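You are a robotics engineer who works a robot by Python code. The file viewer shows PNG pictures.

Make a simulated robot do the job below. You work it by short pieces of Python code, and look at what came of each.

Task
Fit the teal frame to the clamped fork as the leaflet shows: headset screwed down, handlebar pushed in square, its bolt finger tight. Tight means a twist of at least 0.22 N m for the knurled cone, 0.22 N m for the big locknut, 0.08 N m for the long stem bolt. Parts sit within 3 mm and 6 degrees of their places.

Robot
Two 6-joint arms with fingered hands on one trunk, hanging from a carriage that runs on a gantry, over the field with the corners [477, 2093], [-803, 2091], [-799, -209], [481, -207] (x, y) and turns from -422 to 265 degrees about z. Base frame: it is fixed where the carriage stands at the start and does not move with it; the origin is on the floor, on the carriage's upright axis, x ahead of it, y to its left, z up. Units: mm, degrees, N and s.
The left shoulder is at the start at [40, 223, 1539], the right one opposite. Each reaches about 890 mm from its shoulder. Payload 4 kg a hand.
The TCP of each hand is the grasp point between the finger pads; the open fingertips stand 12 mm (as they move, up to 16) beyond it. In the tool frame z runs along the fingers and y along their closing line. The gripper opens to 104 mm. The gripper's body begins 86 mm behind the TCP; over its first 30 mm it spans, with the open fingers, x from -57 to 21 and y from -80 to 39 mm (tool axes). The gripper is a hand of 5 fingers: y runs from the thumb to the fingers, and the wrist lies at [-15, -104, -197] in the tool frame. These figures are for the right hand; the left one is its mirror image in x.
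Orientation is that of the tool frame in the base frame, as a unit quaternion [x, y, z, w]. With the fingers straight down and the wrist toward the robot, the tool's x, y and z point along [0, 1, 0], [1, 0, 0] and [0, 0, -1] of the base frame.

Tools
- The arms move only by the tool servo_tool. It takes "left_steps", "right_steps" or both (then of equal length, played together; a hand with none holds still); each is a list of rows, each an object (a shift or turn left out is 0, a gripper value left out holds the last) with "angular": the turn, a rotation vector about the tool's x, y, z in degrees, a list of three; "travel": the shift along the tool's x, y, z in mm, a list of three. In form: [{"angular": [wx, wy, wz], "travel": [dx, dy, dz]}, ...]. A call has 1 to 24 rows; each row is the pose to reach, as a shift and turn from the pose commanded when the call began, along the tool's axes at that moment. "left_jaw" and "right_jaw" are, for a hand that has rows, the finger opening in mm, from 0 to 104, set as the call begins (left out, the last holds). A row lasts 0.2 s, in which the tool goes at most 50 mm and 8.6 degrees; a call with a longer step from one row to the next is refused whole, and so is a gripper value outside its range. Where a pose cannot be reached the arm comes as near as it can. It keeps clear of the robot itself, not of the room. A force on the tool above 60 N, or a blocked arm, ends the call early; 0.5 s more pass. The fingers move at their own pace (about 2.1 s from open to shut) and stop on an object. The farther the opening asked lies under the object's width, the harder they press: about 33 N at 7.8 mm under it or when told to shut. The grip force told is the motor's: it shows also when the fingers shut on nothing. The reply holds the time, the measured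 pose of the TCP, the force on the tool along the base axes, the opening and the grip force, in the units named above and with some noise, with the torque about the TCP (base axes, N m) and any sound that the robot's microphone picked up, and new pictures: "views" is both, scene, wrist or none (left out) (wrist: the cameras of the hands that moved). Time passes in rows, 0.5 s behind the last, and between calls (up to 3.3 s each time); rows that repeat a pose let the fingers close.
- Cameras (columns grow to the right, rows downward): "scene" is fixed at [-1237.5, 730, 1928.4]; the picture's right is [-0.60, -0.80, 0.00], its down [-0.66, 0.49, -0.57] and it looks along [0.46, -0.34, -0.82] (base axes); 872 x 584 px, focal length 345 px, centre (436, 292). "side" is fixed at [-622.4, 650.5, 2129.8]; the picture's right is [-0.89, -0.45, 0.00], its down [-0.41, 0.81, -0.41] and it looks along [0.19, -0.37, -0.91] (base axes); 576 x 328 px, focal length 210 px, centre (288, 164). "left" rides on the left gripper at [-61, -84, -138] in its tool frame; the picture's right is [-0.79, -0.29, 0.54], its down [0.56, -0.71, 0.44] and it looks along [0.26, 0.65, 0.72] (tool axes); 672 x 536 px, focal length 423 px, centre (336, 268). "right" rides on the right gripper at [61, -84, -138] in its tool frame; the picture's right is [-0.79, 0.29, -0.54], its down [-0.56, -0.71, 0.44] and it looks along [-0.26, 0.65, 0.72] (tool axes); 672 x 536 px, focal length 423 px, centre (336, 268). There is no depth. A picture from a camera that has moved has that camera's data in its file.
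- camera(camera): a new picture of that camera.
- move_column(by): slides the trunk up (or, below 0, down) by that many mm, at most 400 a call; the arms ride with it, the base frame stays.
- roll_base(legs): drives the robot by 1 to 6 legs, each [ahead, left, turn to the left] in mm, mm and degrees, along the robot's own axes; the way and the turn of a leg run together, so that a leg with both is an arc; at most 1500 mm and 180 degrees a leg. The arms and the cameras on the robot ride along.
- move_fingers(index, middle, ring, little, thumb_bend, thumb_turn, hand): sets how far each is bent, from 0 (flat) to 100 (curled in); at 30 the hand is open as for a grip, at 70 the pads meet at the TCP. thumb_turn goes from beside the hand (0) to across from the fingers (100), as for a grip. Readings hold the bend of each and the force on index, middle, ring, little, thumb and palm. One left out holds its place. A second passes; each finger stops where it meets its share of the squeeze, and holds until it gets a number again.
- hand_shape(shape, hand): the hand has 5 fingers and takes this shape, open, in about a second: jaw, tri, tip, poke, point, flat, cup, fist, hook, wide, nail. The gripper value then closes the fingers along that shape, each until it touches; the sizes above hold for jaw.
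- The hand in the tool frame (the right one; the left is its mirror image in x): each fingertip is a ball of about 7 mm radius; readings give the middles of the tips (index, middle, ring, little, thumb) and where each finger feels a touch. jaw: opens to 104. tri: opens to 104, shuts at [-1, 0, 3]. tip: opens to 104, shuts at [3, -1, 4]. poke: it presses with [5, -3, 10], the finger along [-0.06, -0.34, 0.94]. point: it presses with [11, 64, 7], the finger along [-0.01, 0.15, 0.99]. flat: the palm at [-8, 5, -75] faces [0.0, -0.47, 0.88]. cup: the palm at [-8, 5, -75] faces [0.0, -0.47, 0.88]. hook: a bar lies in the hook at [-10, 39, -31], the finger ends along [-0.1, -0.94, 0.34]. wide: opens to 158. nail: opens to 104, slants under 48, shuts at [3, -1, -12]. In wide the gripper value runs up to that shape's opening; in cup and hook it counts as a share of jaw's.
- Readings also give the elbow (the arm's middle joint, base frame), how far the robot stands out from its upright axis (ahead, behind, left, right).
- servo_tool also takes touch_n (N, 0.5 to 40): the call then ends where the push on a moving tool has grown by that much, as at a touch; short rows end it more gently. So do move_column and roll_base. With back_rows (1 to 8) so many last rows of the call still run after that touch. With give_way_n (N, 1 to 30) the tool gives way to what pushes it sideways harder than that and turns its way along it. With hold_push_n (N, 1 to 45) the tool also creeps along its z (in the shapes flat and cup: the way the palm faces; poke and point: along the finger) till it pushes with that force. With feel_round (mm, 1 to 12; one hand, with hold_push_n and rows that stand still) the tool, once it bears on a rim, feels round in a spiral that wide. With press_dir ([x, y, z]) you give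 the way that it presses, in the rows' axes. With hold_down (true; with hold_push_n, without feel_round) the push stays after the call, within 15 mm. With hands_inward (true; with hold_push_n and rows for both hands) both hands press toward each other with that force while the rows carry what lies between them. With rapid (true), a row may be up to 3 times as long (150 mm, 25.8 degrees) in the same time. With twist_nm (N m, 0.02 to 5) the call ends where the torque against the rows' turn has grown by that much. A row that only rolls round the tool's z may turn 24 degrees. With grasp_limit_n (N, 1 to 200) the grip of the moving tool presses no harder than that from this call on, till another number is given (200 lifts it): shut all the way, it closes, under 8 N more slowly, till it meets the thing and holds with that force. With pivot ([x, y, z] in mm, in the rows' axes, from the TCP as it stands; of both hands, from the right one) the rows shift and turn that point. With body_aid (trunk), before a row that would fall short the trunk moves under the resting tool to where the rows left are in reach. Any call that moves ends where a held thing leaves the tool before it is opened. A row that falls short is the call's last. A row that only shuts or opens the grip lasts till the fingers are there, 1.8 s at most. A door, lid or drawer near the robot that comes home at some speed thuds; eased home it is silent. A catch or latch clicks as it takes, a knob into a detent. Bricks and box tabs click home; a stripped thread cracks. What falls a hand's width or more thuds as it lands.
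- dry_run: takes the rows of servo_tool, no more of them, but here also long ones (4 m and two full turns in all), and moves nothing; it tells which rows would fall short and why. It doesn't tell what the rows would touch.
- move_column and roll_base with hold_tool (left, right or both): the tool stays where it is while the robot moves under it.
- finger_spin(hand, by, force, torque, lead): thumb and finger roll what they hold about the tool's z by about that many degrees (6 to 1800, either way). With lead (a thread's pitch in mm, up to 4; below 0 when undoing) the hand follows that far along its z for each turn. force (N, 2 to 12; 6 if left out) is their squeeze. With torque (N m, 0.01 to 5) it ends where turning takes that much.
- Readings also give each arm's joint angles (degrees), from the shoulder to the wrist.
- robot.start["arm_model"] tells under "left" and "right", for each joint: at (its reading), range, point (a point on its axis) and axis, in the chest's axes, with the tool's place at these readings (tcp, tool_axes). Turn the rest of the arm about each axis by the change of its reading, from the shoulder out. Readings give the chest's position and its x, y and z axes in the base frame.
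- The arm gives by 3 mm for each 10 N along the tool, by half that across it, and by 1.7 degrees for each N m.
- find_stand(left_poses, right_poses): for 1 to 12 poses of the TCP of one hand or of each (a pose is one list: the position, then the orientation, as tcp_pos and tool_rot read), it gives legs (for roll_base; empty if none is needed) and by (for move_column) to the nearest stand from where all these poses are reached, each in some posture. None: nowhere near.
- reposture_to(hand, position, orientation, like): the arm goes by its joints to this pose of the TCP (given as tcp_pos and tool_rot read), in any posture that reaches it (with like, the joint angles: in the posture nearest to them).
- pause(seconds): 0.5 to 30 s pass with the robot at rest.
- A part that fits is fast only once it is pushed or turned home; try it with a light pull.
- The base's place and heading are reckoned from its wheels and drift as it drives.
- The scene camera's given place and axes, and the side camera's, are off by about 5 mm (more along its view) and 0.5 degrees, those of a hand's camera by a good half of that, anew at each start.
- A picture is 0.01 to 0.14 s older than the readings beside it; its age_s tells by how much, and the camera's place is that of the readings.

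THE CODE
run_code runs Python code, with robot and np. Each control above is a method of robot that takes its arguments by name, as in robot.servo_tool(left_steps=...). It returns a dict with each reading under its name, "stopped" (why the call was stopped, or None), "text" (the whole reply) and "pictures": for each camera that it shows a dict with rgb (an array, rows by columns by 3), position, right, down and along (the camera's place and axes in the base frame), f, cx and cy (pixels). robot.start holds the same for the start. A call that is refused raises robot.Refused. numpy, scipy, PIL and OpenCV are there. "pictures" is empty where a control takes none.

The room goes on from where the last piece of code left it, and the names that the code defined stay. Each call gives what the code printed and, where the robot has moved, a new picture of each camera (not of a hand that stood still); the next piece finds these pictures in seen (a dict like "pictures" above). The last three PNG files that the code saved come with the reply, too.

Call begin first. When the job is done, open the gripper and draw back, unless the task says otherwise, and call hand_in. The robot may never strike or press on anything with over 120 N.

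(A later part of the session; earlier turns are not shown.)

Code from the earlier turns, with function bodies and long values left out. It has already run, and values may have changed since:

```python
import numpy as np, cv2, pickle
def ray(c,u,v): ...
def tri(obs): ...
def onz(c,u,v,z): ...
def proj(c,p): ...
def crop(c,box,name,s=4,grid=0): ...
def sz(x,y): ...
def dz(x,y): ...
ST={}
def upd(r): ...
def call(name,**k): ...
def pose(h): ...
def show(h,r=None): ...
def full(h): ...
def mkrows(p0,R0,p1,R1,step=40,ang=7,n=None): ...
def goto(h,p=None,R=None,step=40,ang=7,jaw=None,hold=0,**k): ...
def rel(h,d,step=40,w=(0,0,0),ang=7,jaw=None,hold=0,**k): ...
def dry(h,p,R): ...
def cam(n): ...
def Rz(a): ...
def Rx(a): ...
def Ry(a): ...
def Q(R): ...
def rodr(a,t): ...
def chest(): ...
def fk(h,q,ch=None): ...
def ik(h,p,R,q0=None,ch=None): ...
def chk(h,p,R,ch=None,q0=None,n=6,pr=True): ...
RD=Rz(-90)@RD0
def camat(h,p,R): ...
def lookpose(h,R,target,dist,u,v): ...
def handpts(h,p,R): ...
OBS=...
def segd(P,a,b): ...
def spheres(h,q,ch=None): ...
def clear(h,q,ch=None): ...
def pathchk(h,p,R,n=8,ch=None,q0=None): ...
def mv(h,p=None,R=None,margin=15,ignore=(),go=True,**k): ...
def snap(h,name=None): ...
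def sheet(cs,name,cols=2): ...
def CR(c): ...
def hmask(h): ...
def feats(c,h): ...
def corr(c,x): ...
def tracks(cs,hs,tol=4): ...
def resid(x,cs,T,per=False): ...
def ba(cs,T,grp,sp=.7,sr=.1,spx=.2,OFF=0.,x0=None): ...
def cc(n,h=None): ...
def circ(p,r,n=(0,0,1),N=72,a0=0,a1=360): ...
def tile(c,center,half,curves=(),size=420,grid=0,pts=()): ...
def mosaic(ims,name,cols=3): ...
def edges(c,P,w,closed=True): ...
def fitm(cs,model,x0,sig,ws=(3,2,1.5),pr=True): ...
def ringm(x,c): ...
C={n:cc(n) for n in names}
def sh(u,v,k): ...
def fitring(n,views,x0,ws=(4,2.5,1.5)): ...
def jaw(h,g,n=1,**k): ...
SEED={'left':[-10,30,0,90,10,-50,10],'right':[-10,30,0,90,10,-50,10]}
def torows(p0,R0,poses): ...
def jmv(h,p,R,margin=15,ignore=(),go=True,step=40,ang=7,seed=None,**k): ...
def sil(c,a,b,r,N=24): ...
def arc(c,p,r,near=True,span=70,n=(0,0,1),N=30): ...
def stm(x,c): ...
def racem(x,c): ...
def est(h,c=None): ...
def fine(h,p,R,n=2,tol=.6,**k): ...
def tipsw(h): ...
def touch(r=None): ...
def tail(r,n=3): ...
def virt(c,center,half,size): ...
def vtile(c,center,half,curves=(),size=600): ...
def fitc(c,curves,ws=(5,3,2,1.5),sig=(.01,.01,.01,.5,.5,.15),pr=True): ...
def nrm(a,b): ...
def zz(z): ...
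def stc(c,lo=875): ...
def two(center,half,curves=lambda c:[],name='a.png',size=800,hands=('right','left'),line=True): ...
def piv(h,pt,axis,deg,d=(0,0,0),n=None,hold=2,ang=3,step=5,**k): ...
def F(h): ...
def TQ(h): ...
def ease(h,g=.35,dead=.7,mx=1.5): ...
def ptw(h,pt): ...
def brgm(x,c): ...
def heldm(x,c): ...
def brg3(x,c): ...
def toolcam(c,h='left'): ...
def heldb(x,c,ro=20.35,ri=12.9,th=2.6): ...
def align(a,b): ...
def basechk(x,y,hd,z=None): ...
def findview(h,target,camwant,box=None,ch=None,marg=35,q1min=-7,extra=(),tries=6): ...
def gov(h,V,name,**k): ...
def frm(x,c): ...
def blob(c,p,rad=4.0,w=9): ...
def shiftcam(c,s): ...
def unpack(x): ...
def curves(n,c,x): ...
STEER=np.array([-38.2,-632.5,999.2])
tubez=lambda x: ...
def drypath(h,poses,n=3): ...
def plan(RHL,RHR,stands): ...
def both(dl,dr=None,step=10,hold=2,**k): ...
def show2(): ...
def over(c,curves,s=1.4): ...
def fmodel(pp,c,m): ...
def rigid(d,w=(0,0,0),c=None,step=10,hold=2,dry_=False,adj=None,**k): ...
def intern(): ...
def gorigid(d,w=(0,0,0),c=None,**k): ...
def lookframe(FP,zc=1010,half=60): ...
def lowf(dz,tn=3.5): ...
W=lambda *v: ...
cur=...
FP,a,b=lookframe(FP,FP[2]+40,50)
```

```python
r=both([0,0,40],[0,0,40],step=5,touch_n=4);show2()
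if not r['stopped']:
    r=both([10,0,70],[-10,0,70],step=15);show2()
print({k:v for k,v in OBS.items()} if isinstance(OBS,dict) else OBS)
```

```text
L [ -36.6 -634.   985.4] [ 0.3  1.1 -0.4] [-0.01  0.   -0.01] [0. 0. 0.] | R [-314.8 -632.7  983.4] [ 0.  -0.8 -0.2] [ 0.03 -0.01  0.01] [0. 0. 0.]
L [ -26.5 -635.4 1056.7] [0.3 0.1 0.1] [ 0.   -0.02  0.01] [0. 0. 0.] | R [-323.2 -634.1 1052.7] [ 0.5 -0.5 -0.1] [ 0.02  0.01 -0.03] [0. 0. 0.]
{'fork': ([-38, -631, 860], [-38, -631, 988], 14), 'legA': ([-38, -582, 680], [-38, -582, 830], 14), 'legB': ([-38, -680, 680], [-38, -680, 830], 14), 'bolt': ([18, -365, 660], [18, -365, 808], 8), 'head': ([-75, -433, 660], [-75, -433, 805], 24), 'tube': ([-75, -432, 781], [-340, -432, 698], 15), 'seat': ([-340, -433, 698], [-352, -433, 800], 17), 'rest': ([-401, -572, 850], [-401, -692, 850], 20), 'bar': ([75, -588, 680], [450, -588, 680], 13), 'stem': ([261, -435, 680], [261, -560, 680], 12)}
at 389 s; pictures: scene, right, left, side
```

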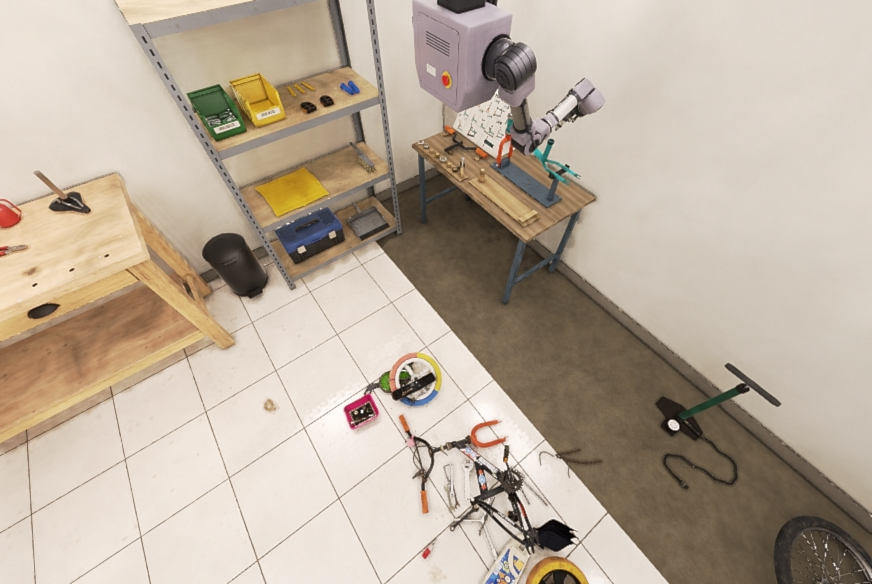

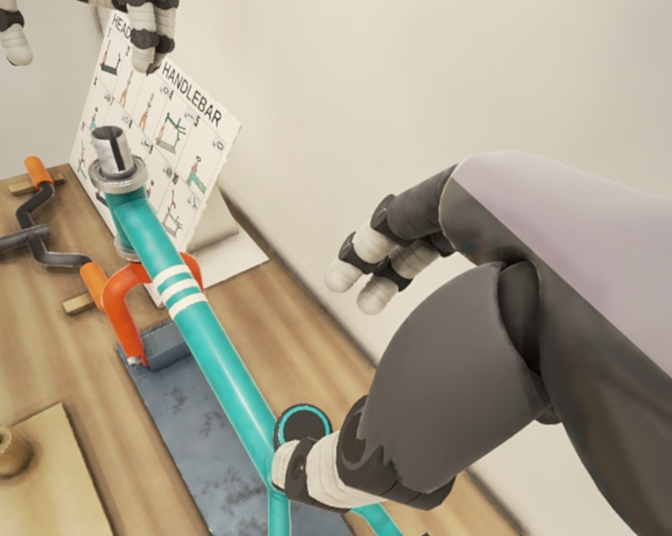

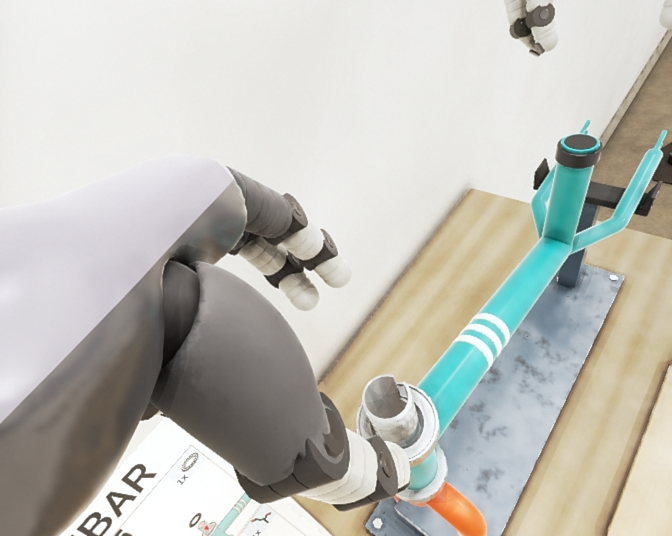

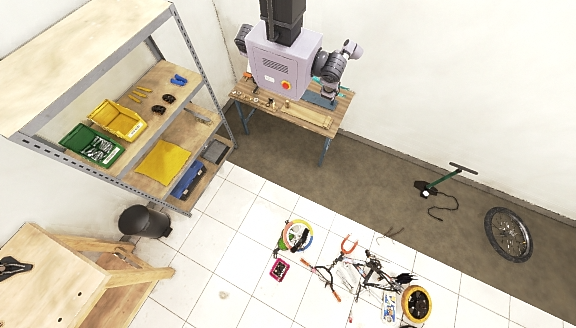

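```python
OBS['head']=([-38,-633,874],[-38,-633,960],24);OBS['tube']=([-60,-633,920],[-308,-633,850],16);OBS['seat']=([-308,-633,850],[-319,-633,955],17)
OBS['stayA']=([-380,-595,835],[-540,-595,835],10);OBS['stayB']=([-380,-671,835],[-540,-671,835],10)
OBS['fork']=([-38,-633,860],[-38,-633,988],14)
print(STEER,chest(),ST['robot x, y, heading'],ST['trunk travel left (down, up)'])
print(SEED)
for zc in (1320,1380,1450):
  ch=(np.array([-229.9,-98.1,zc]),chest()[1])
  for nm,p,yaws in (('brg',[430,-366,682],(30,40,50,60)),('steer',[-38,-633,985],(-60,-45,-30,-15,0,15,30,45,60))):
    for y in yaws:
        o=ik('left',np.array(p,float),Rz(y)@RD,None,ch);print(zc,nm,y,o if not isinstance(o,tuple) else [np.round(x,1) for x in o])
```

```text
[ -38.2 -632.5  999.2] (array([-230. ,  -98.1, 1450.5]), array([[-0.,  1.,  0.],
       [-1., -0., -0.],
       [-0.,  0.,  1.]])) [-228.8, -96.8, -90.0] [-623.0, 177.0]
{'left': [-10, 30, 0, 90, 10, -50, 10], 'right': [-10, 30, 0, 90, 10, -50, 10]}
1320 brg 30 [array([-21.3,  42.1,   0. ,  64.4,  34.1, -15.3,  25. ]), np.float64(0.0)]
1320 brg 40 [array([-21. ,  39.9,   0. ,  63.5,  13.9, -18.1,  50.6]), np.float64(0.0)]
1320 brg 50 [array([-20.2,  38.4,   0. ,  63.6,   3. , -23.9,  67.5]), np.float64(0.0)]
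1320 brg 60 [array([-18.8,  37.1,   0. ,  64. ,  -2.1, -31.2,  78.5]), np.float64(0.0)]
1320 steer -60 [array([  26.5,    2.9,    0. ,  104.9,   36.2, -107.2,  -42.3]), np.float64(0.0)]
1320 steer -45 [array([  23.5,   -0.5,    0. ,  109. ,   25.3, -103.1,  -32.5]), np.float64(0.0)]
1320 steer -30 [array([ 21.2,  -5.5,   0. , 111.2,  12.2, -99.4, -23.8]), np.float64(0.0)]
1320 steer -15 [array([ 19.7, -11.3,   0. , 111.6,  -2. , -95.5, -15.4]), np.float64(0.0)]
1320 steer 0 [array([ 18.9, -17. ,   0. , 110.1, -16.2, -91.2,  -5.7]), np.float64(0.0)]
1320 steer 15 [array([ 18.7, -21.8,   0. , 107. , -29.7, -87.5,   6.2]), np.float64(0.0)]
1320 steer 30 [array([ 20.5, -22. ,   0. , 102.7, -36.8, -89.2,  20.7]), np.float64(10.7)]
1320 steer 45 [array([ 23.4, -22. ,   0. ,  96.9, -43.7, -93. ,  35.7]), np.float64(18.6)]
1320 steer 60 [array([ 26.8, -22. ,   0. ,  89.9, -49.9, -98.4,  51.2]), np.float64(21.7)]
1380 brg 30 [array([ -6.4,  36.9,   0. ,  44.2,  62.9, -13. , -14.6]), np.float64(0.0)]
1380 brg 40 [array([ -6.8,  33.2,   0. ,  42.6,  27.4, -10.1,  26.1]), np.float64(0.0)]
1380 brg 50 [array([ -6.3,  31.4,   0. ,  39.2,  -0.8, -11.1,  60.5]), np.float64(0.0)]
1380 brg 60 [array([ -5.7,  30.4,   0. ,  38.9, -12.3, -17. ,  79. ]), np.float64(0.0)]
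1380 steer -60 [array([ 22.4,   2.5,   0. ,  99.3,  34.4, -99.2, -47.9]), np.float64(0.0)]
1380 steer -45 [array([ 19. ,  -0.5,   0. , 103.5,  24.7, -94.1, -36.8]), np.float64(0.0)]
1380 steer -30 [array([ 16.4,  -5. ,   0. , 106. ,  12.7, -89.6, -26.3]), np.float64(0.0)]
1380 steer -15 [array([ 14.6, -10.3,   0. , 106.4,  -0.6, -85.3, -15.7]), np.float64(0.0)]
1380 steer 0 [array([ 13.7, -15.4,   0. , 105. , -14.4, -81.2,  -4. ]), np.float64(0.0)]
1380 steer 15 [array([ 13.6, -19.8,   0. , 101.9, -27.8, -78.3,   9.9]), np.float64(0.0)]
1380 steer 30 [array([ 14.7, -22. ,   0. ,  97.5, -38.5, -78.6,  25.5]), np.float64(3.3)]
1380 steer 45 [array([ 17.6, -22. ,   0. ,  91.9, -45.3, -83. ,  41.5]), np.float64(11.0)]
1380 steer 60 [array([ 21.3, -22. ,   0. ,  85.1, -51. , -89.3,  57.5]), np.float64(14.2)]
1450 brg 30 [array([  7.6,  33.1,   0. ,  21.8,  90.3,  -8.7, -52.8]), np.float64(35.2)]
1450 brg 40 [array([  9.5,  31.5,   0. ,  18.6,  82.5,  -4.2, -38.6]), np.float64(30.3)]
1450 brg 50 [array([ 12.8,  30.8,   0. ,  13.2,  85. ,  -0.8, -35. ]), np.float64(28.8)]
1450 brg 60 [array([ 14.1,  32.9,   0. ,  10. , 128.4,   3.1, -70.8]), np.float64(30.2)]
1450 steer -60 [array([ 19.6,   2.1,   0. ,  90.4,  33.5, -89.3, -54.5]), np.float64(0.0)]
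1450 steer -45 [array([ 15.7,  -0.4,   0. ,  94.9,  24.9, -83.3, -41.8]), np.float64(0.0)]
1450 steer -30 [array([ 12.8,  -4.3,   0. ,  97.5,  13.8, -77.9, -29.2]), np.float64(0.0)]
1450 steer -15 [array([ 10.8,  -8.8,   0. ,  98.1,   1. , -73.1, -16.1]), np.float64(0.0)]
1450 steer 0 [array([  9.8, -13.4,   0. ,  96.6, -12.7, -69.2,  -1.6]), np.float64(0.0)]
1450 steer 15 [array([  9.8, -17.2,   0. ,  93.4, -26.5, -67.1,  14.8]), np.float64(0.0)]
1450 steer 30 [array([ 10.9, -19.8,   0. ,  88.8, -39. , -67.9,  32.6]), np.float64(0.0)]
1450 steer 45 [array([ 13.1, -21.4,   0. ,  83.3, -48.7, -72. ,  50.3]), np.float64(0.0)]
1450 steer 60 [array([ 16.5, -21.9,   0. ,  76.9, -54.8, -78.8,  67. ]), np.float64(0.0)]
at 389 s; pictures: none, as the robot has not moved
```

```python
print([(j['range']) for j in robot.start['arm_model']['left']['joints']] if 'joints' in robot.start['arm_model']['left'] else robot.start['arm_model']['left'])
RV=Rz(85)@RD@Rx(-42);PV=lookpose('right',RV,STEER,275,230,220);print(PV,camat('right',PV,RV)['position'])
for zc in (1320,1380,1450):
    ch=(np.array([-229.9,-98.1,zc]),chest()[1])
    q,e=ik('right',PV,RV,None,ch);print(zc,q.round(0),e,{k:(round(v[0]),v[1]) for k,v in clear('right',q,ch).items() if v[0]<120})
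jmv('right',PV,RV,go=False)
```

```text
{'at': [-19.66, 20.38, 0.0, 118.29, 12.69, -60.55, 10.93], 'range': [[-66.0, 170.0], [-23.0, 147.0], [0.0, 0.0], [2.0, 144.0], [-164.0, 164.0], [-115.0, 115.0], [-172.0, 172.0]], 'point': [[40.0, 152.4, 0.0], [40.0, 223.0, 0.0], [7.4, 258.9, -91.1], [-40.0, 342.8, -314.0], [61.8, 335.8, -330.2], [276.8, 362.6, -297.5], [309.9, 362.6, -341.4]], 'axis': [[0.0, -1.0, 0.0], [0.9417, 0.0, -0.3365], [0.0, 0.0, 0.0], [-0.1172, -0.9374, -0.3279], [-0.9787, 0.165, -0.1221], [-0.1513, -0.9819, -0.1142], [-0.6019, -0.0001, 0.7985]], 'slides': [False, False, False, False, False, False, False], 'tcp': [381.3, 347.6, -494.7], 'tool_axes': [[-0.0001, 1.0, 0.0001], [1.0, 0.0001, 0.0002], [0.0002, 0.0001, -1.0]]}
[-159.33 -684.37  996.33] [-308.93 -609.95 1041.87]
1320 [ 36. -12.   0.  72.  67. -85. -71.] 2.4333713804301233e-08 {'fork': (83, 0), 'head': (84, 0), 'tube': (69, 4), 'seat': (42, 7)}
1380 [ 37. -11.   0.  60.  69. -81. -81.] 1.7033871339193973e-09 {'fork': (83, 0), 'head': (84, 0), 'tube': (69, 4), 'seat': (42, 7)}
1450 [  47.   -9.    0.   28.   76.  -75. -102.] 4.4243580895870426e-08 {'fork': (83, 0), 'head': (84, 0), 'tube': (69, 4), 'seat': (42, 7)}
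jmv right [-159. -684.  996.] q [  47.   -9.    0.   27.   76.  -75. -103.] {'seat': (30, 4)}  zmin 996
at 389 s; pictures: scene, side
```

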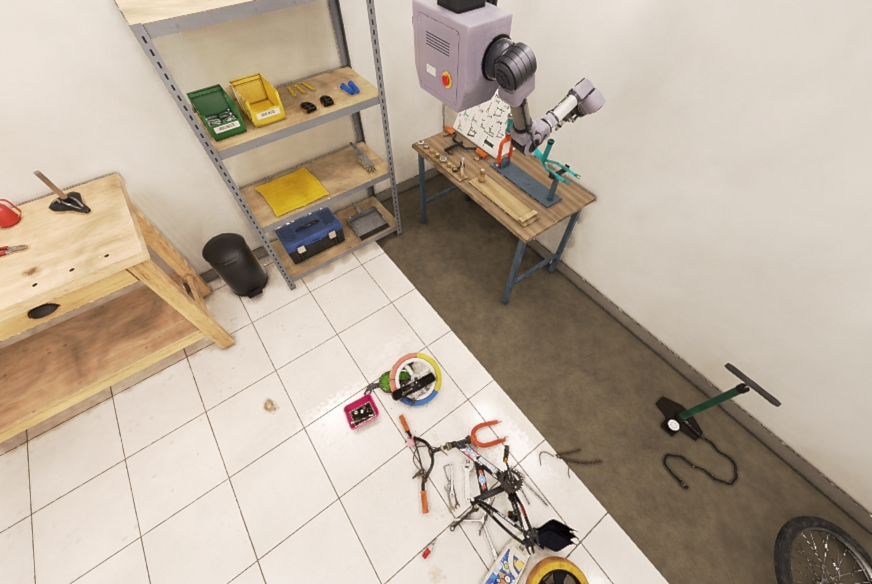

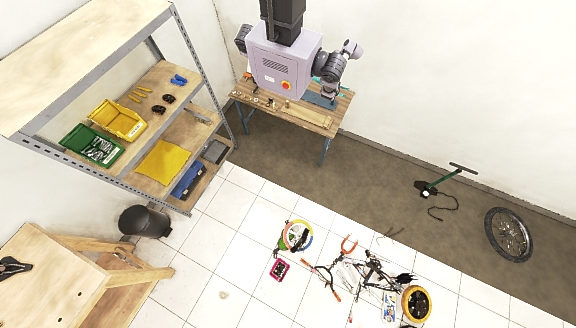

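```python
def col(z,hold='both'):
    r=call('move_column',by=float(z-chest()[0][2]),hold_tool=hold);print('chest',chest()[0],r['stopped']);return r
col(1385)
call('hand_shape',shape='fist',hand='right')
PV2=PV+[0,0,10]
jmv('right',PV2+[0,0,50],RV);mv('right',PV2,RV)
call('hand_shape',shape='tip',hand='left')
Rb=Rz(50)@RD
jmv('left',np.array([330,-420,900.]),Rz(30)@RD,go=False)
show2()
```

```text
chest [-229.4  -97.4 1386.4] None
jmv left [ 330. -420.  900.] q [-47.  66.   0. 105.   3. -35.  87.] {'fork': (26, 0), 'head': (29, 0)}  zmin 894
L [ -26.4 -635.3 1056.4] [ 0.3  0.3 -0.4] [ 0.01 -0.03 -0.01] [0.  0.1 0. ] | R [-160.  -683.8 1006.3] [-0.5  0.2 -0.1] [-0.01  0.02  0.01] [0.  0.1 0.1]
at 397 s; pictures: scene, right, left, side
```

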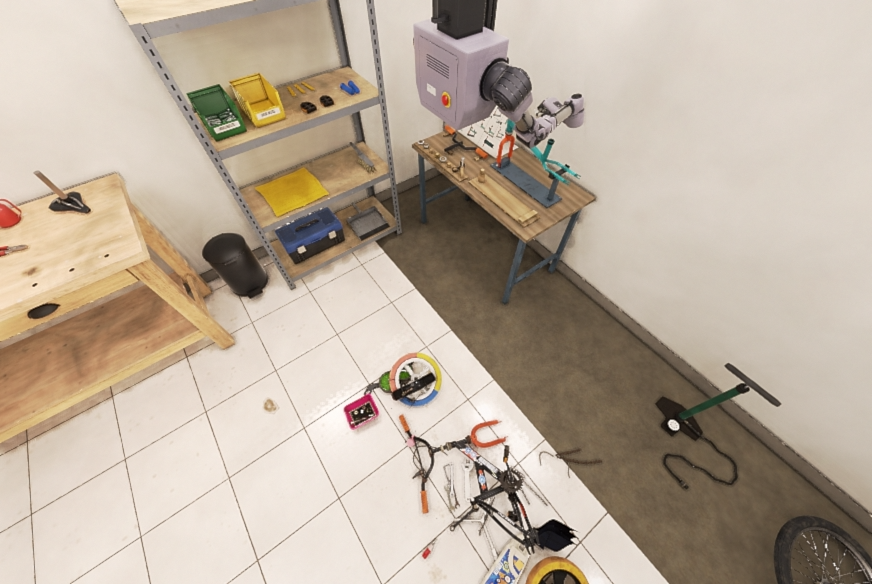

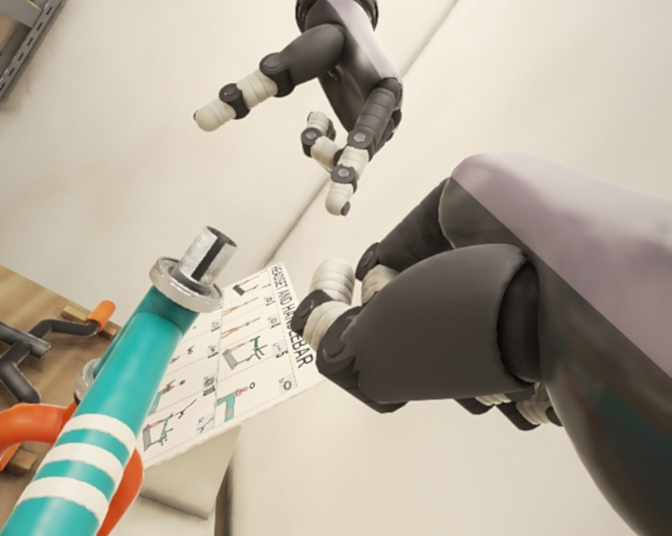

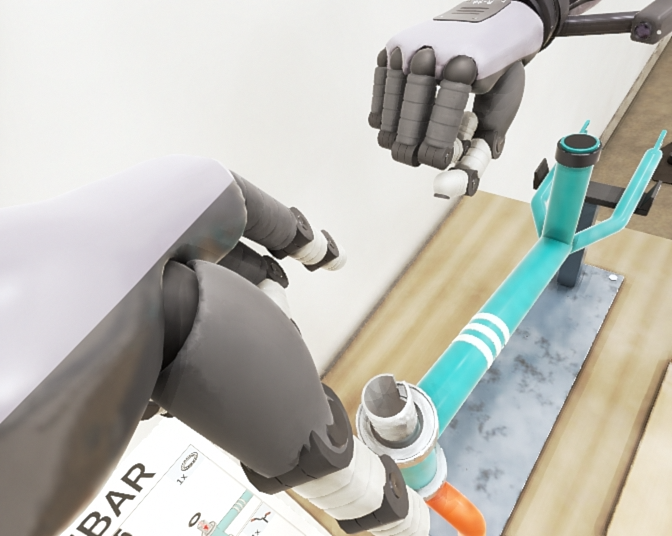

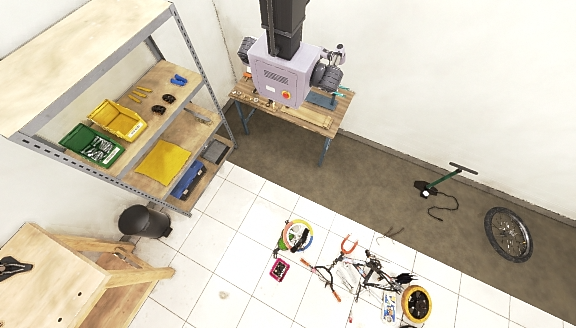

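```python
jaw('left',58,2)
mv('left',np.array([130,-560,1060.]),Rz(0)@RD)
jmv('left',np.array([400,-400,800.]),Rz(48)@RD)
col(1322)
PC=np.array([-4.2,-1.5,3.5])
def tcpfor(pt,R,pc=None): return np.array(pt,float)-R@(PC if pc is None else np.array(pc,float))
Rb=Rz(50)@RD
mv('left',tcpfor([430,-366.3,735],Rb),Rb)
full('left')
c=cc(snap('left'));C['b2a']=c
vtile(c,np.array([430,-366.3,680.]),45,[circ(np.array([430,-366.3,680.6]),20.35),circ(np.array([430,-366.3,680.6]),12.9)],800).save('a.png')
```

```text
chest [-227.4  -98.3 1319.8] None
left p [ 433.  -363.5  734.9] F [-0.6  0.2 -0.4] T [-0.04  0.04  0.01] gap 59.4 grip 0.0 ff [0.0, 0.1, 0.0, 0.0, 0.0, 0.1] stop None
  axes x [ 0.64  0.77 -0.01] y [ 0.77 -0.64 -0.  ] z [-0.01 -0.   -1.  ] q [-31.2, 47.6, 0.0, 78.0, 5.9, -29.7, 77.0] elbow [246.2, -41.7, 1104.1]
  tips [[-8.3, 35.1, 4.7], [9.6, -3.9, -48.0], [26.0, -7.7, -55.2], [42.3, -9.8, -62.2], [-0.3, -36.9, 3.0]] bend [48.0, 93.0, 95.0, 96.0, 46.0, 100.0]
at 407 s; pictures: scene, left, side, a.png
```

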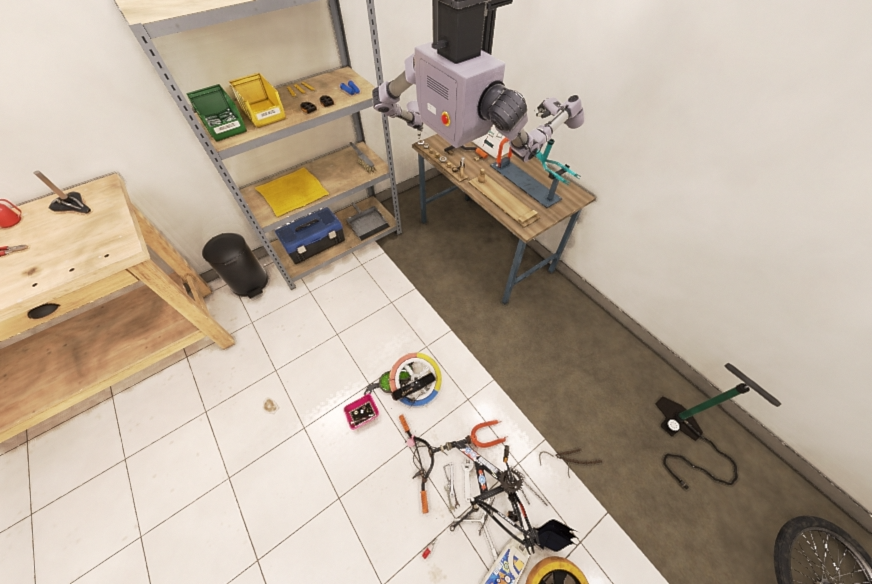

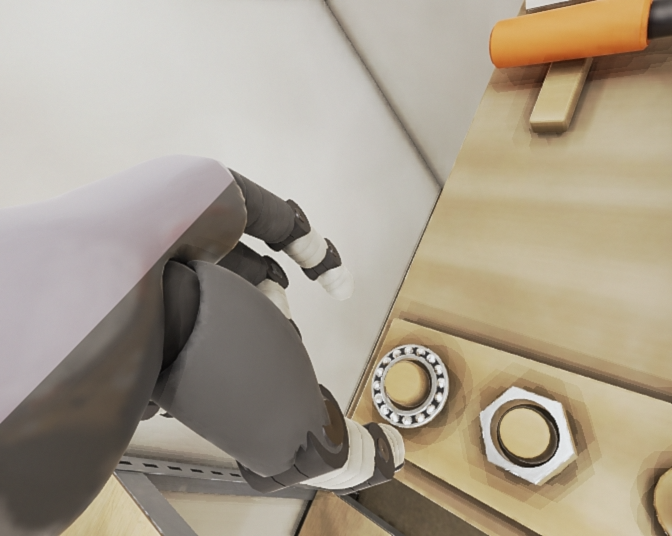

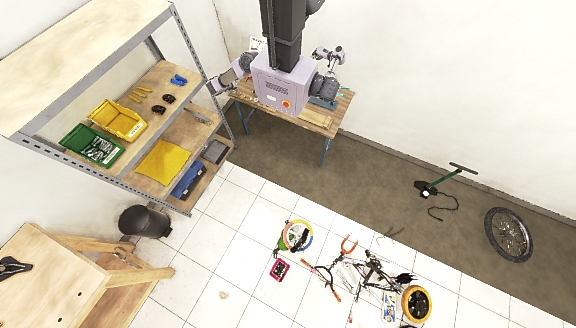

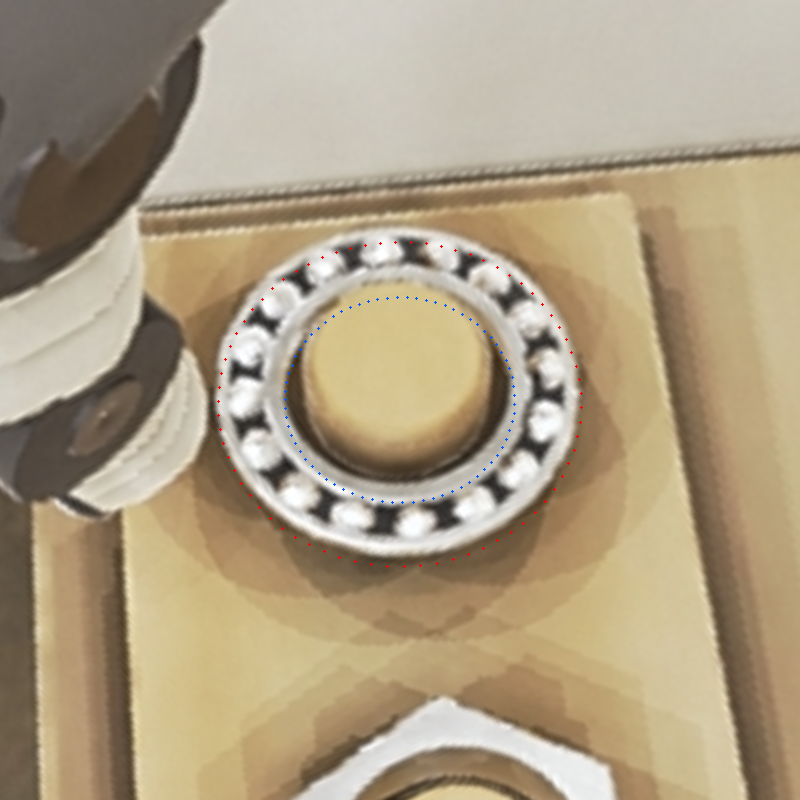

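```python
mv('left',tcpfor([431.5,-366.5,703],Rb),Rb);call('pause',seconds=.5)
c2=cc(snap('left'));C['b2b']=c2
def brgm(x,c): return heldb(np.r_[x[:3],0,0],c) if False else [arc(c,x[:3],20.35,False,60,n=np.array([0,0,1.]),N=40),arc(c,x[:3],12.9,True,80,n=np.array([0,0,1.])),arc(c,x[:3]-[0,0,2.6],20.35,True,50,n=np.array([0,0,1.]))]
xs=[fitm([cx],brgm,np.array([431.5,-366.5,680.6]),[3,3,.7]) for cx in (c,c2)]
mosaic([vtile(cx,np.array([430,-366.3,680.]),35,brgm(x,cx),800) for cx,x in zip((c,c2),xs)],'a.png',2)
print(tipsw('left'))
```

```text
mv left [ 435. -364.  706.] q [-25.  42.   0.  70.   4. -27.  71.] ikerr 0.0 {'table': (36, 0)} 
fit [ 433.03 -366.26  679.15] res 0.08 102
fit [ 431.77 -365.94  678.71] res 0.21 103
[[ 458.   -393.39  704.83]
 [ 439.4  -354.72  757.53]
 [ 446.99 -339.72  764.78]
 [ 455.82 -325.88  771.84]
 [ 407.93 -341.03  706.44]]
at 409 s; pictures: scene, left, side, a.png
```

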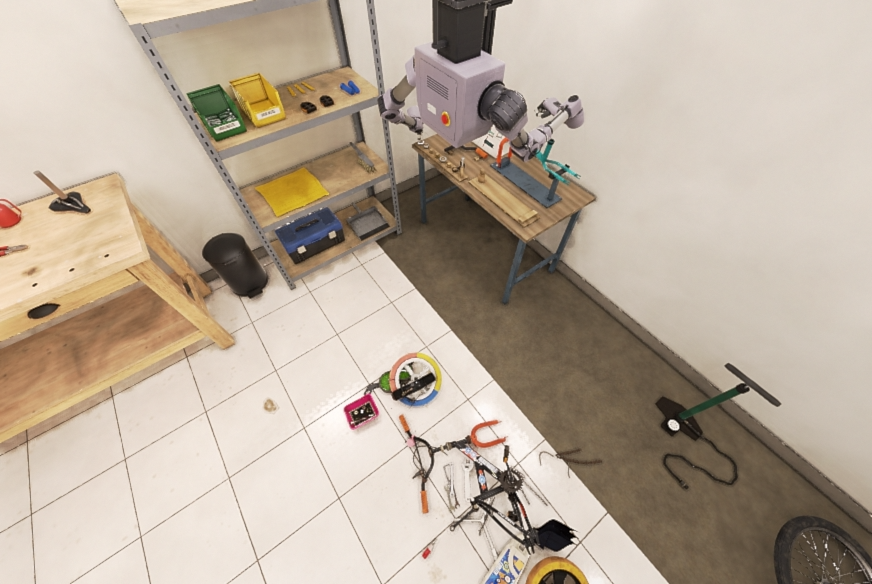

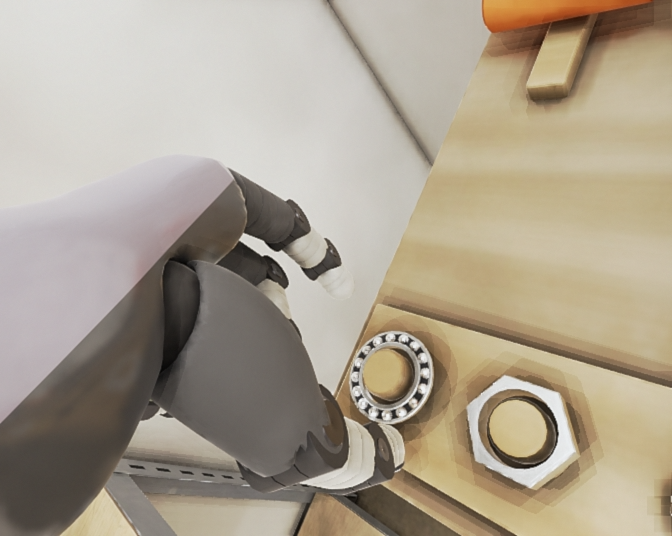

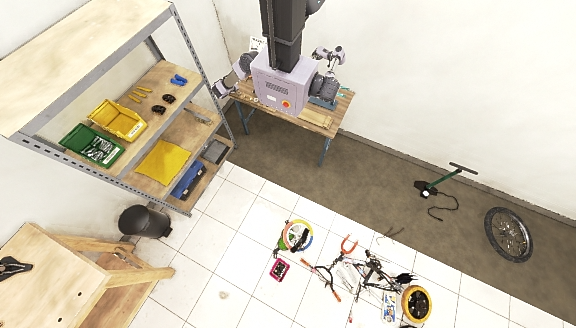

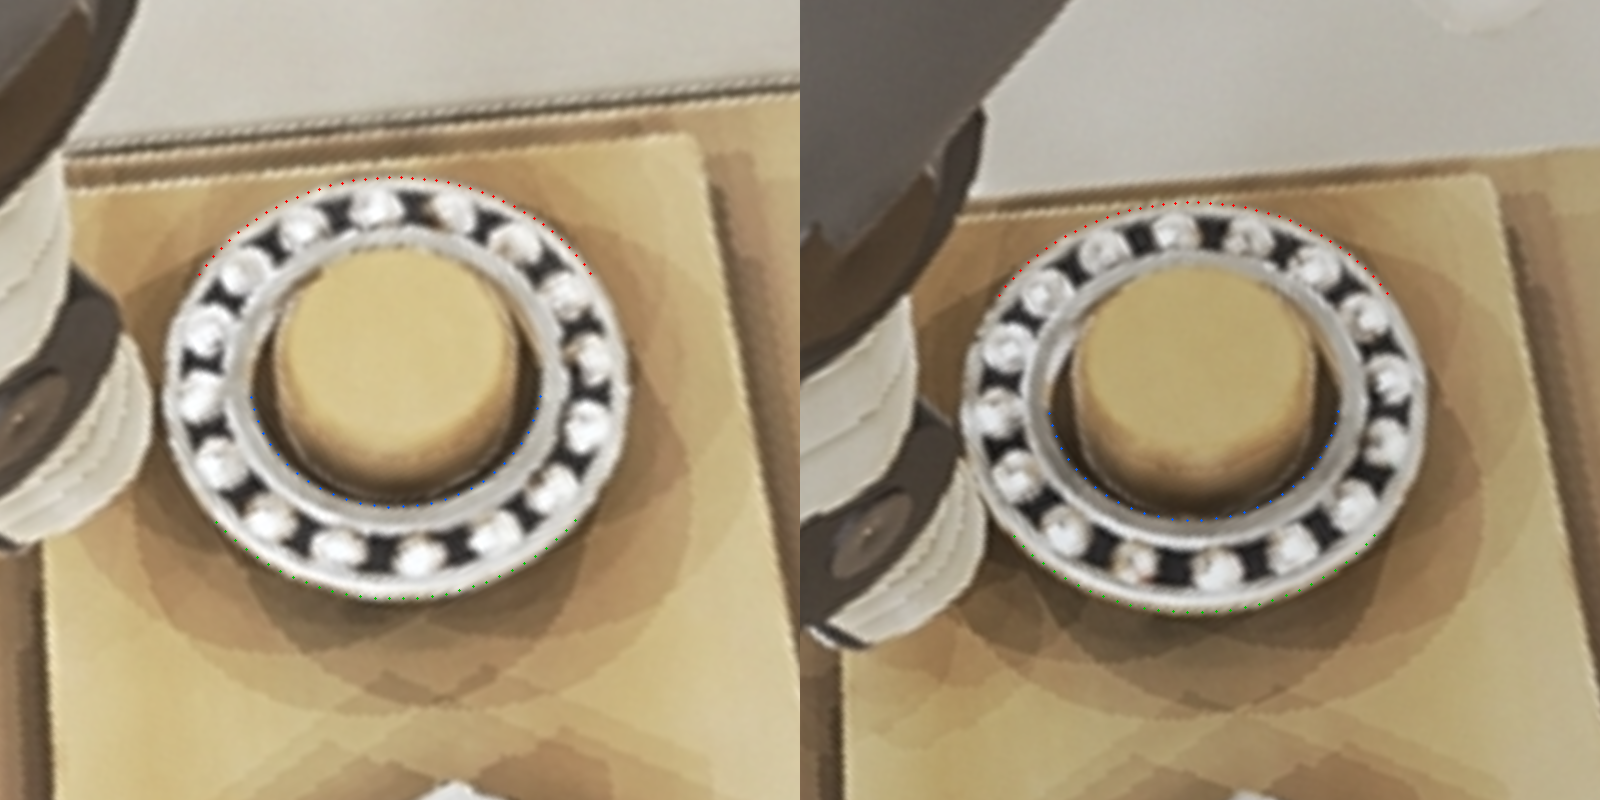

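```python
fine('left',tcpfor([431.8,-366,690],Rb),Rb);show('left')
r=rel('left',[0,0,-16],step=1.5,touch_n=2);show('left');print(r['stopped'])
print(tipsw('left'))
```

```text
fine err [ 0.44 -0.38  0.86] [ 0.27  0.2  -0.01]
left p [ 436.9 -365.3  694.4] F [ 0.1 -0.2  0. ] T [-0.05  0.    0.  ] gap 59.4 grip 0.1 ff [0.0, 0.0, 0.1, 0.0, 0.0, 0.0] stop None
STOP stopped in row 11 (left hand): the force on the tool changed by as much as was asked; the commanded pose now lies on the row's line, as far along as the tool got
left p [ 434.5 -364.7  681. ] F [ 0.1 -0.3  0.3] T [-0.04  0.   -0.03] gap 59.8 grip 0.0 ff [0.7, 0.0, 0.1, 0.0, 0.1, 0.0] stop stopped in row 11 (left hand): the force on the tool changed by as much as was asked; the commanded pose now lies on the row's line, as far along as the tool got
stopped in row 11 (left hand): the force on the tool changed by as much as was asked; the commanded pose now lies on the row's line, as far along as the tool got
[[ 456.32 -394.96  676.85]
 [ 437.78 -355.02  729.03]
 [ 445.45 -340.05  736.27]
 [ 454.35 -326.26  743.31]
 [ 406.08 -341.15  678.13]]
at 413 s; pictures: scene, left, side
```

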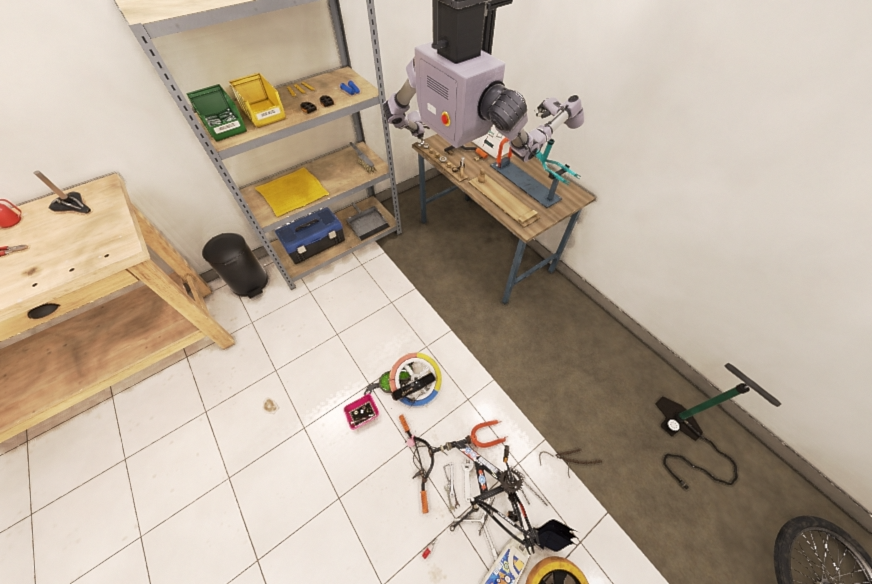

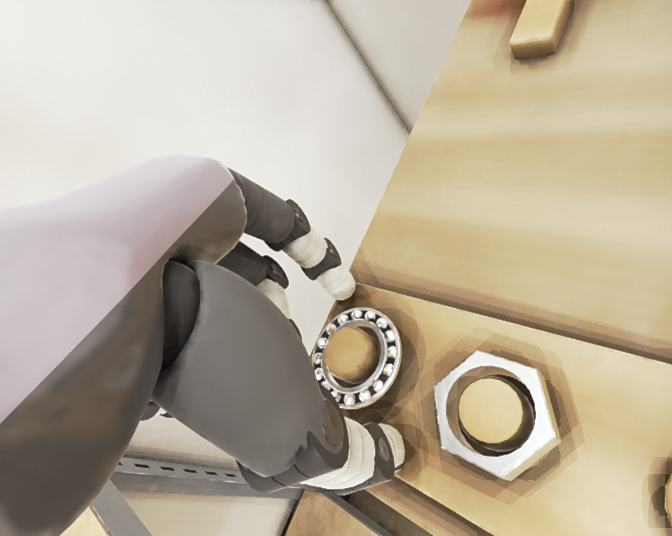

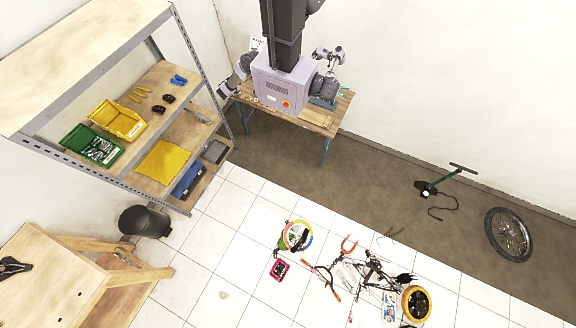

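```python
c=cc(snap('left'));x=fitm([c],brgm,np.array([431.8,-366,679]),[3,3,.5]);p,R=pose('left')
def incam(c,x,h='left'):
    # point in tool frame through the picture's own camera pose
    t=toolcam(c,h);A=np.array([c['right'],c['down'],c['along']]);B=np.array([t['right'],t['down'],t['along']])
    return t['position']+B.T@(A@(np.array(x)-c['position']))
xt=incam(c,x);print('in tool',xt)
d=R@np.r_[(xt-PC)[:2],0];print(d)
rel('left',d+[0,0,0.8],hold=2);show('left')
jaw('left',20,4,grasp_limit_n=7);full('left')
```

```text
fit [ 431.33 -365.9   678.98] res 0.22 95
in tool [-2.85  0.03  1.32]
[ 2.04  0.05 -0.  ]
left p [ 436.2 -364.4  682.4] F [ 0.  -0.1  0.4] T [-0.06 -0.01  0.01] gap 59.1 grip 0.0 ff [0.0, 0.0, 0.0, 0.1, 0.1, 0.0] stop None
left p [ 436.1 -364.5  682.4] F [-0.7  1.2 -0.1] T [ 0.04 -0.01  0.  ] gap 32.6 grip 7.0 ff [7.1, 0.1, 0.0, 0.0, 7.2, 0.1] stop None
  axes x [0.64 0.77 0.  ] y [ 0.77 -0.64 -0.  ] z [ 0.  0. -1.] q [-19.8, 38.9, 0.0, 62.8, 4.9, -23.6, 65.7] elbow [209.9, -76.8, 1057.4]
  tips [[-7.8, 20.8, 4.1], [9.4, -3.7, -57.9], [27.0, -5.8, -64.7], [43.1, -8.6, -69.1], [-0.5, -27.7, 2.1]] bend [59.0, 100.0, 100.0, 100.0, 57.0, 100.0]
at 416 s; pictures: scene, left, side
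```

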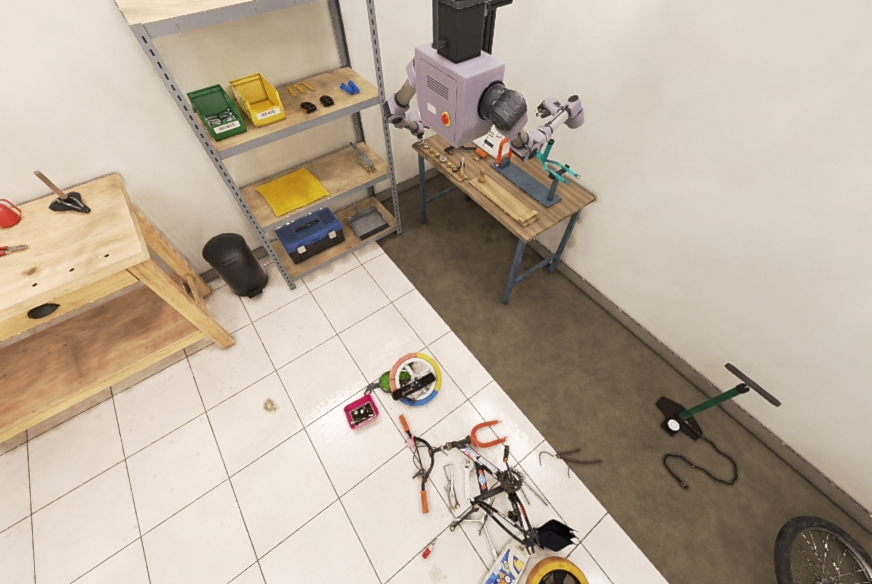

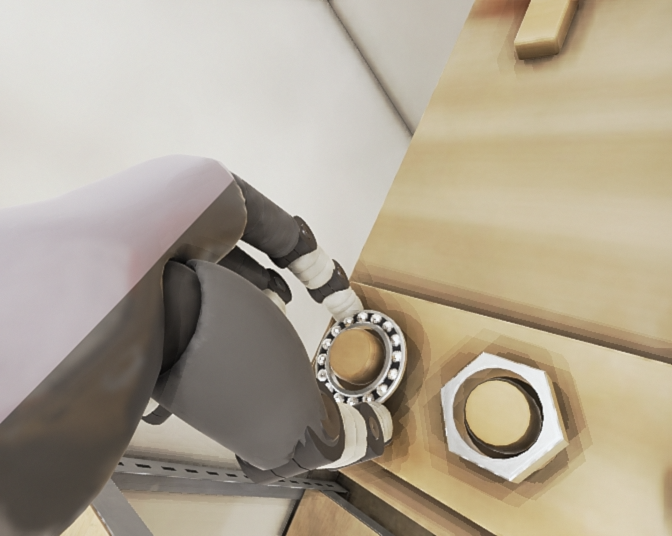

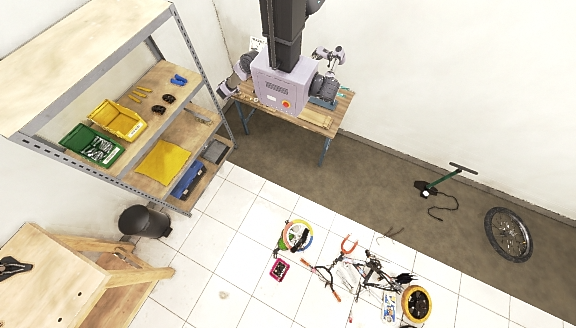

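```python
r=rel('left',[0,0,24],step=3,touch_n=3);show('left')
r=rel('left',[0,0,40],step=10,hold=2);show('left')
c=cc(snap('left'));t=toolcam(c)
xb=fitm([t],heldb,np.array([-4.5,-3,3,0,0.]),[3,3,2,6,6]);print(xb)
im=crop(t,*proj(t,xb[:3]).ravel(),60) if False else None
c1=c.copy()
p,R=pose('left');vtile(c,p+R@xb[:3],35,[p+(R@k.T).T for k in heldb(xb,t)],700).save('a.png')
```

```text
left p [ 436.5 -363.9  706.7] F [ 0.3  0.5 -1.1] T [0.01 0.03 0.01] gap 33.9 grip 7.4 ff [6.9, 0.0, 0.0, 0.0, 6.8, 0.1] stop None
left p [ 436.7 -364.5  745.6] F [ 0.2  0.1 -0.2] T [ 0.01 -0.02  0.02] gap 33.9 grip 7.3 ff [6.9, 0.1, 0.0, 0.1, 6.8, 0.0] stop None
fit [-2.83 -2.74  4.05 -1.62  3.09] res 0.53 110
[-2.83 -2.74  4.05 -1.62  3.09]
at 419 s; pictures: scene, left, side, a.png
```

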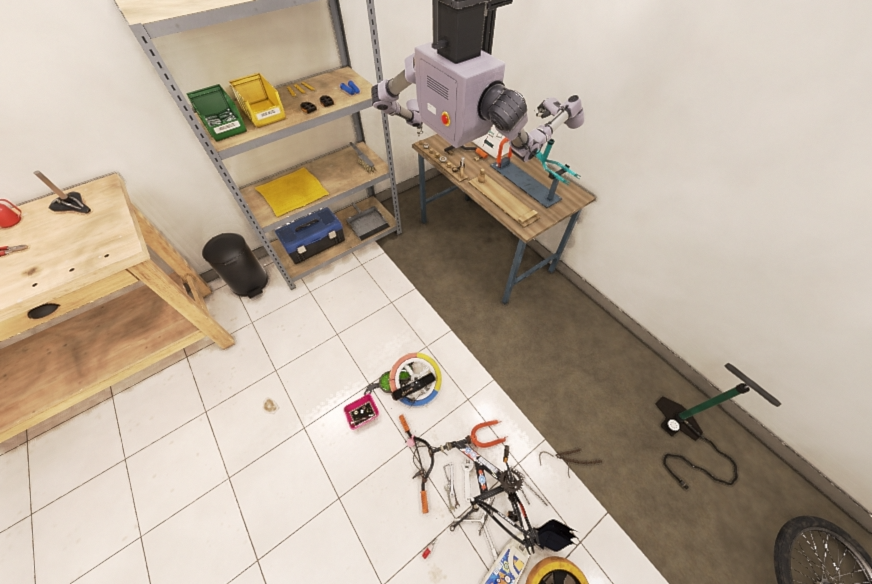

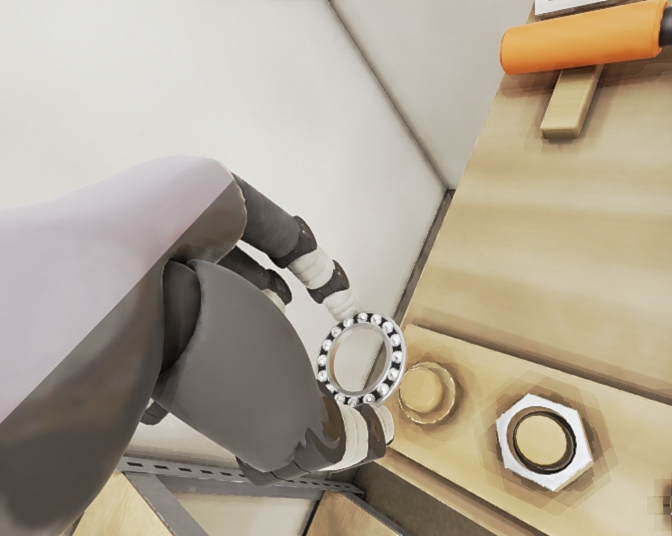

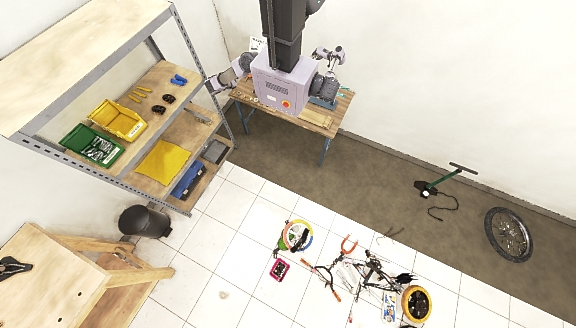

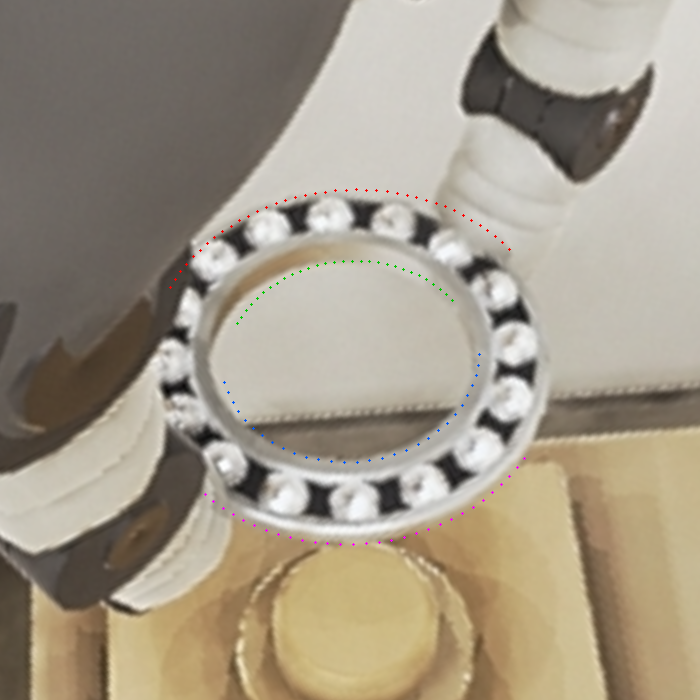

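```python
col(1385,'right')
Rs=Rz(-25)@RD
jmv('left',np.array([330,-450,930.]),Rz(35)@RD)
jmv('left',np.array([120,-570,1060.]),Rz(0)@RD)
HB=np.array([-3.5,-2.8,4.])
mv('left',tcpfor(zz(1035),Rs,HB),Rs)
fine('left',tcpfor(zz(1018),Rs,HB),Rs);show2()
print(pose('right')[0],PV2)
cs=two(zz(1005),40)
```

```text
chest [-228.9  -97.6 1382.8] None
jmv left [ 330. -450.  930.] q [-47.  74.   0. 109.   8. -42.  94.] {'shelf': (30, 19)}  zmin 811
jmv left [ 120. -570. 1060.] q [  6.  26.   0. 126.  22. -92.  15.] {'shelf': (37, 19)}  zmin 930
mv left [ -36. -637. 1039.] q [ 20.  -7.   0. 110.   8. -96. -21.] ikerr 0.0 {'fork': (29, 0)} 
fine err [ 0.28 -0.75  0.01] [ 0.14  0.36 -0.04]
L [ -35.2 -637.6 1022.5] [-0.2  0.   0. ] [0.01 0.02 0.  ] [6.4 0.  6.5] | R [-159.6 -683.3 1005.9] [ 0.2 -0.7 -0.5] [-0.01  0.01  0.  ] [0. 0. 0.]
[-159.6 -683.3 1005.9] [-159.33 -684.37 1006.33]
right dir [-0.09 -1.    0.  ] dist 275.0
right dir [-0.98 -0.17  0.  ] dist 184.0
at 427 s; pictures: scene, left, side, a.png
```

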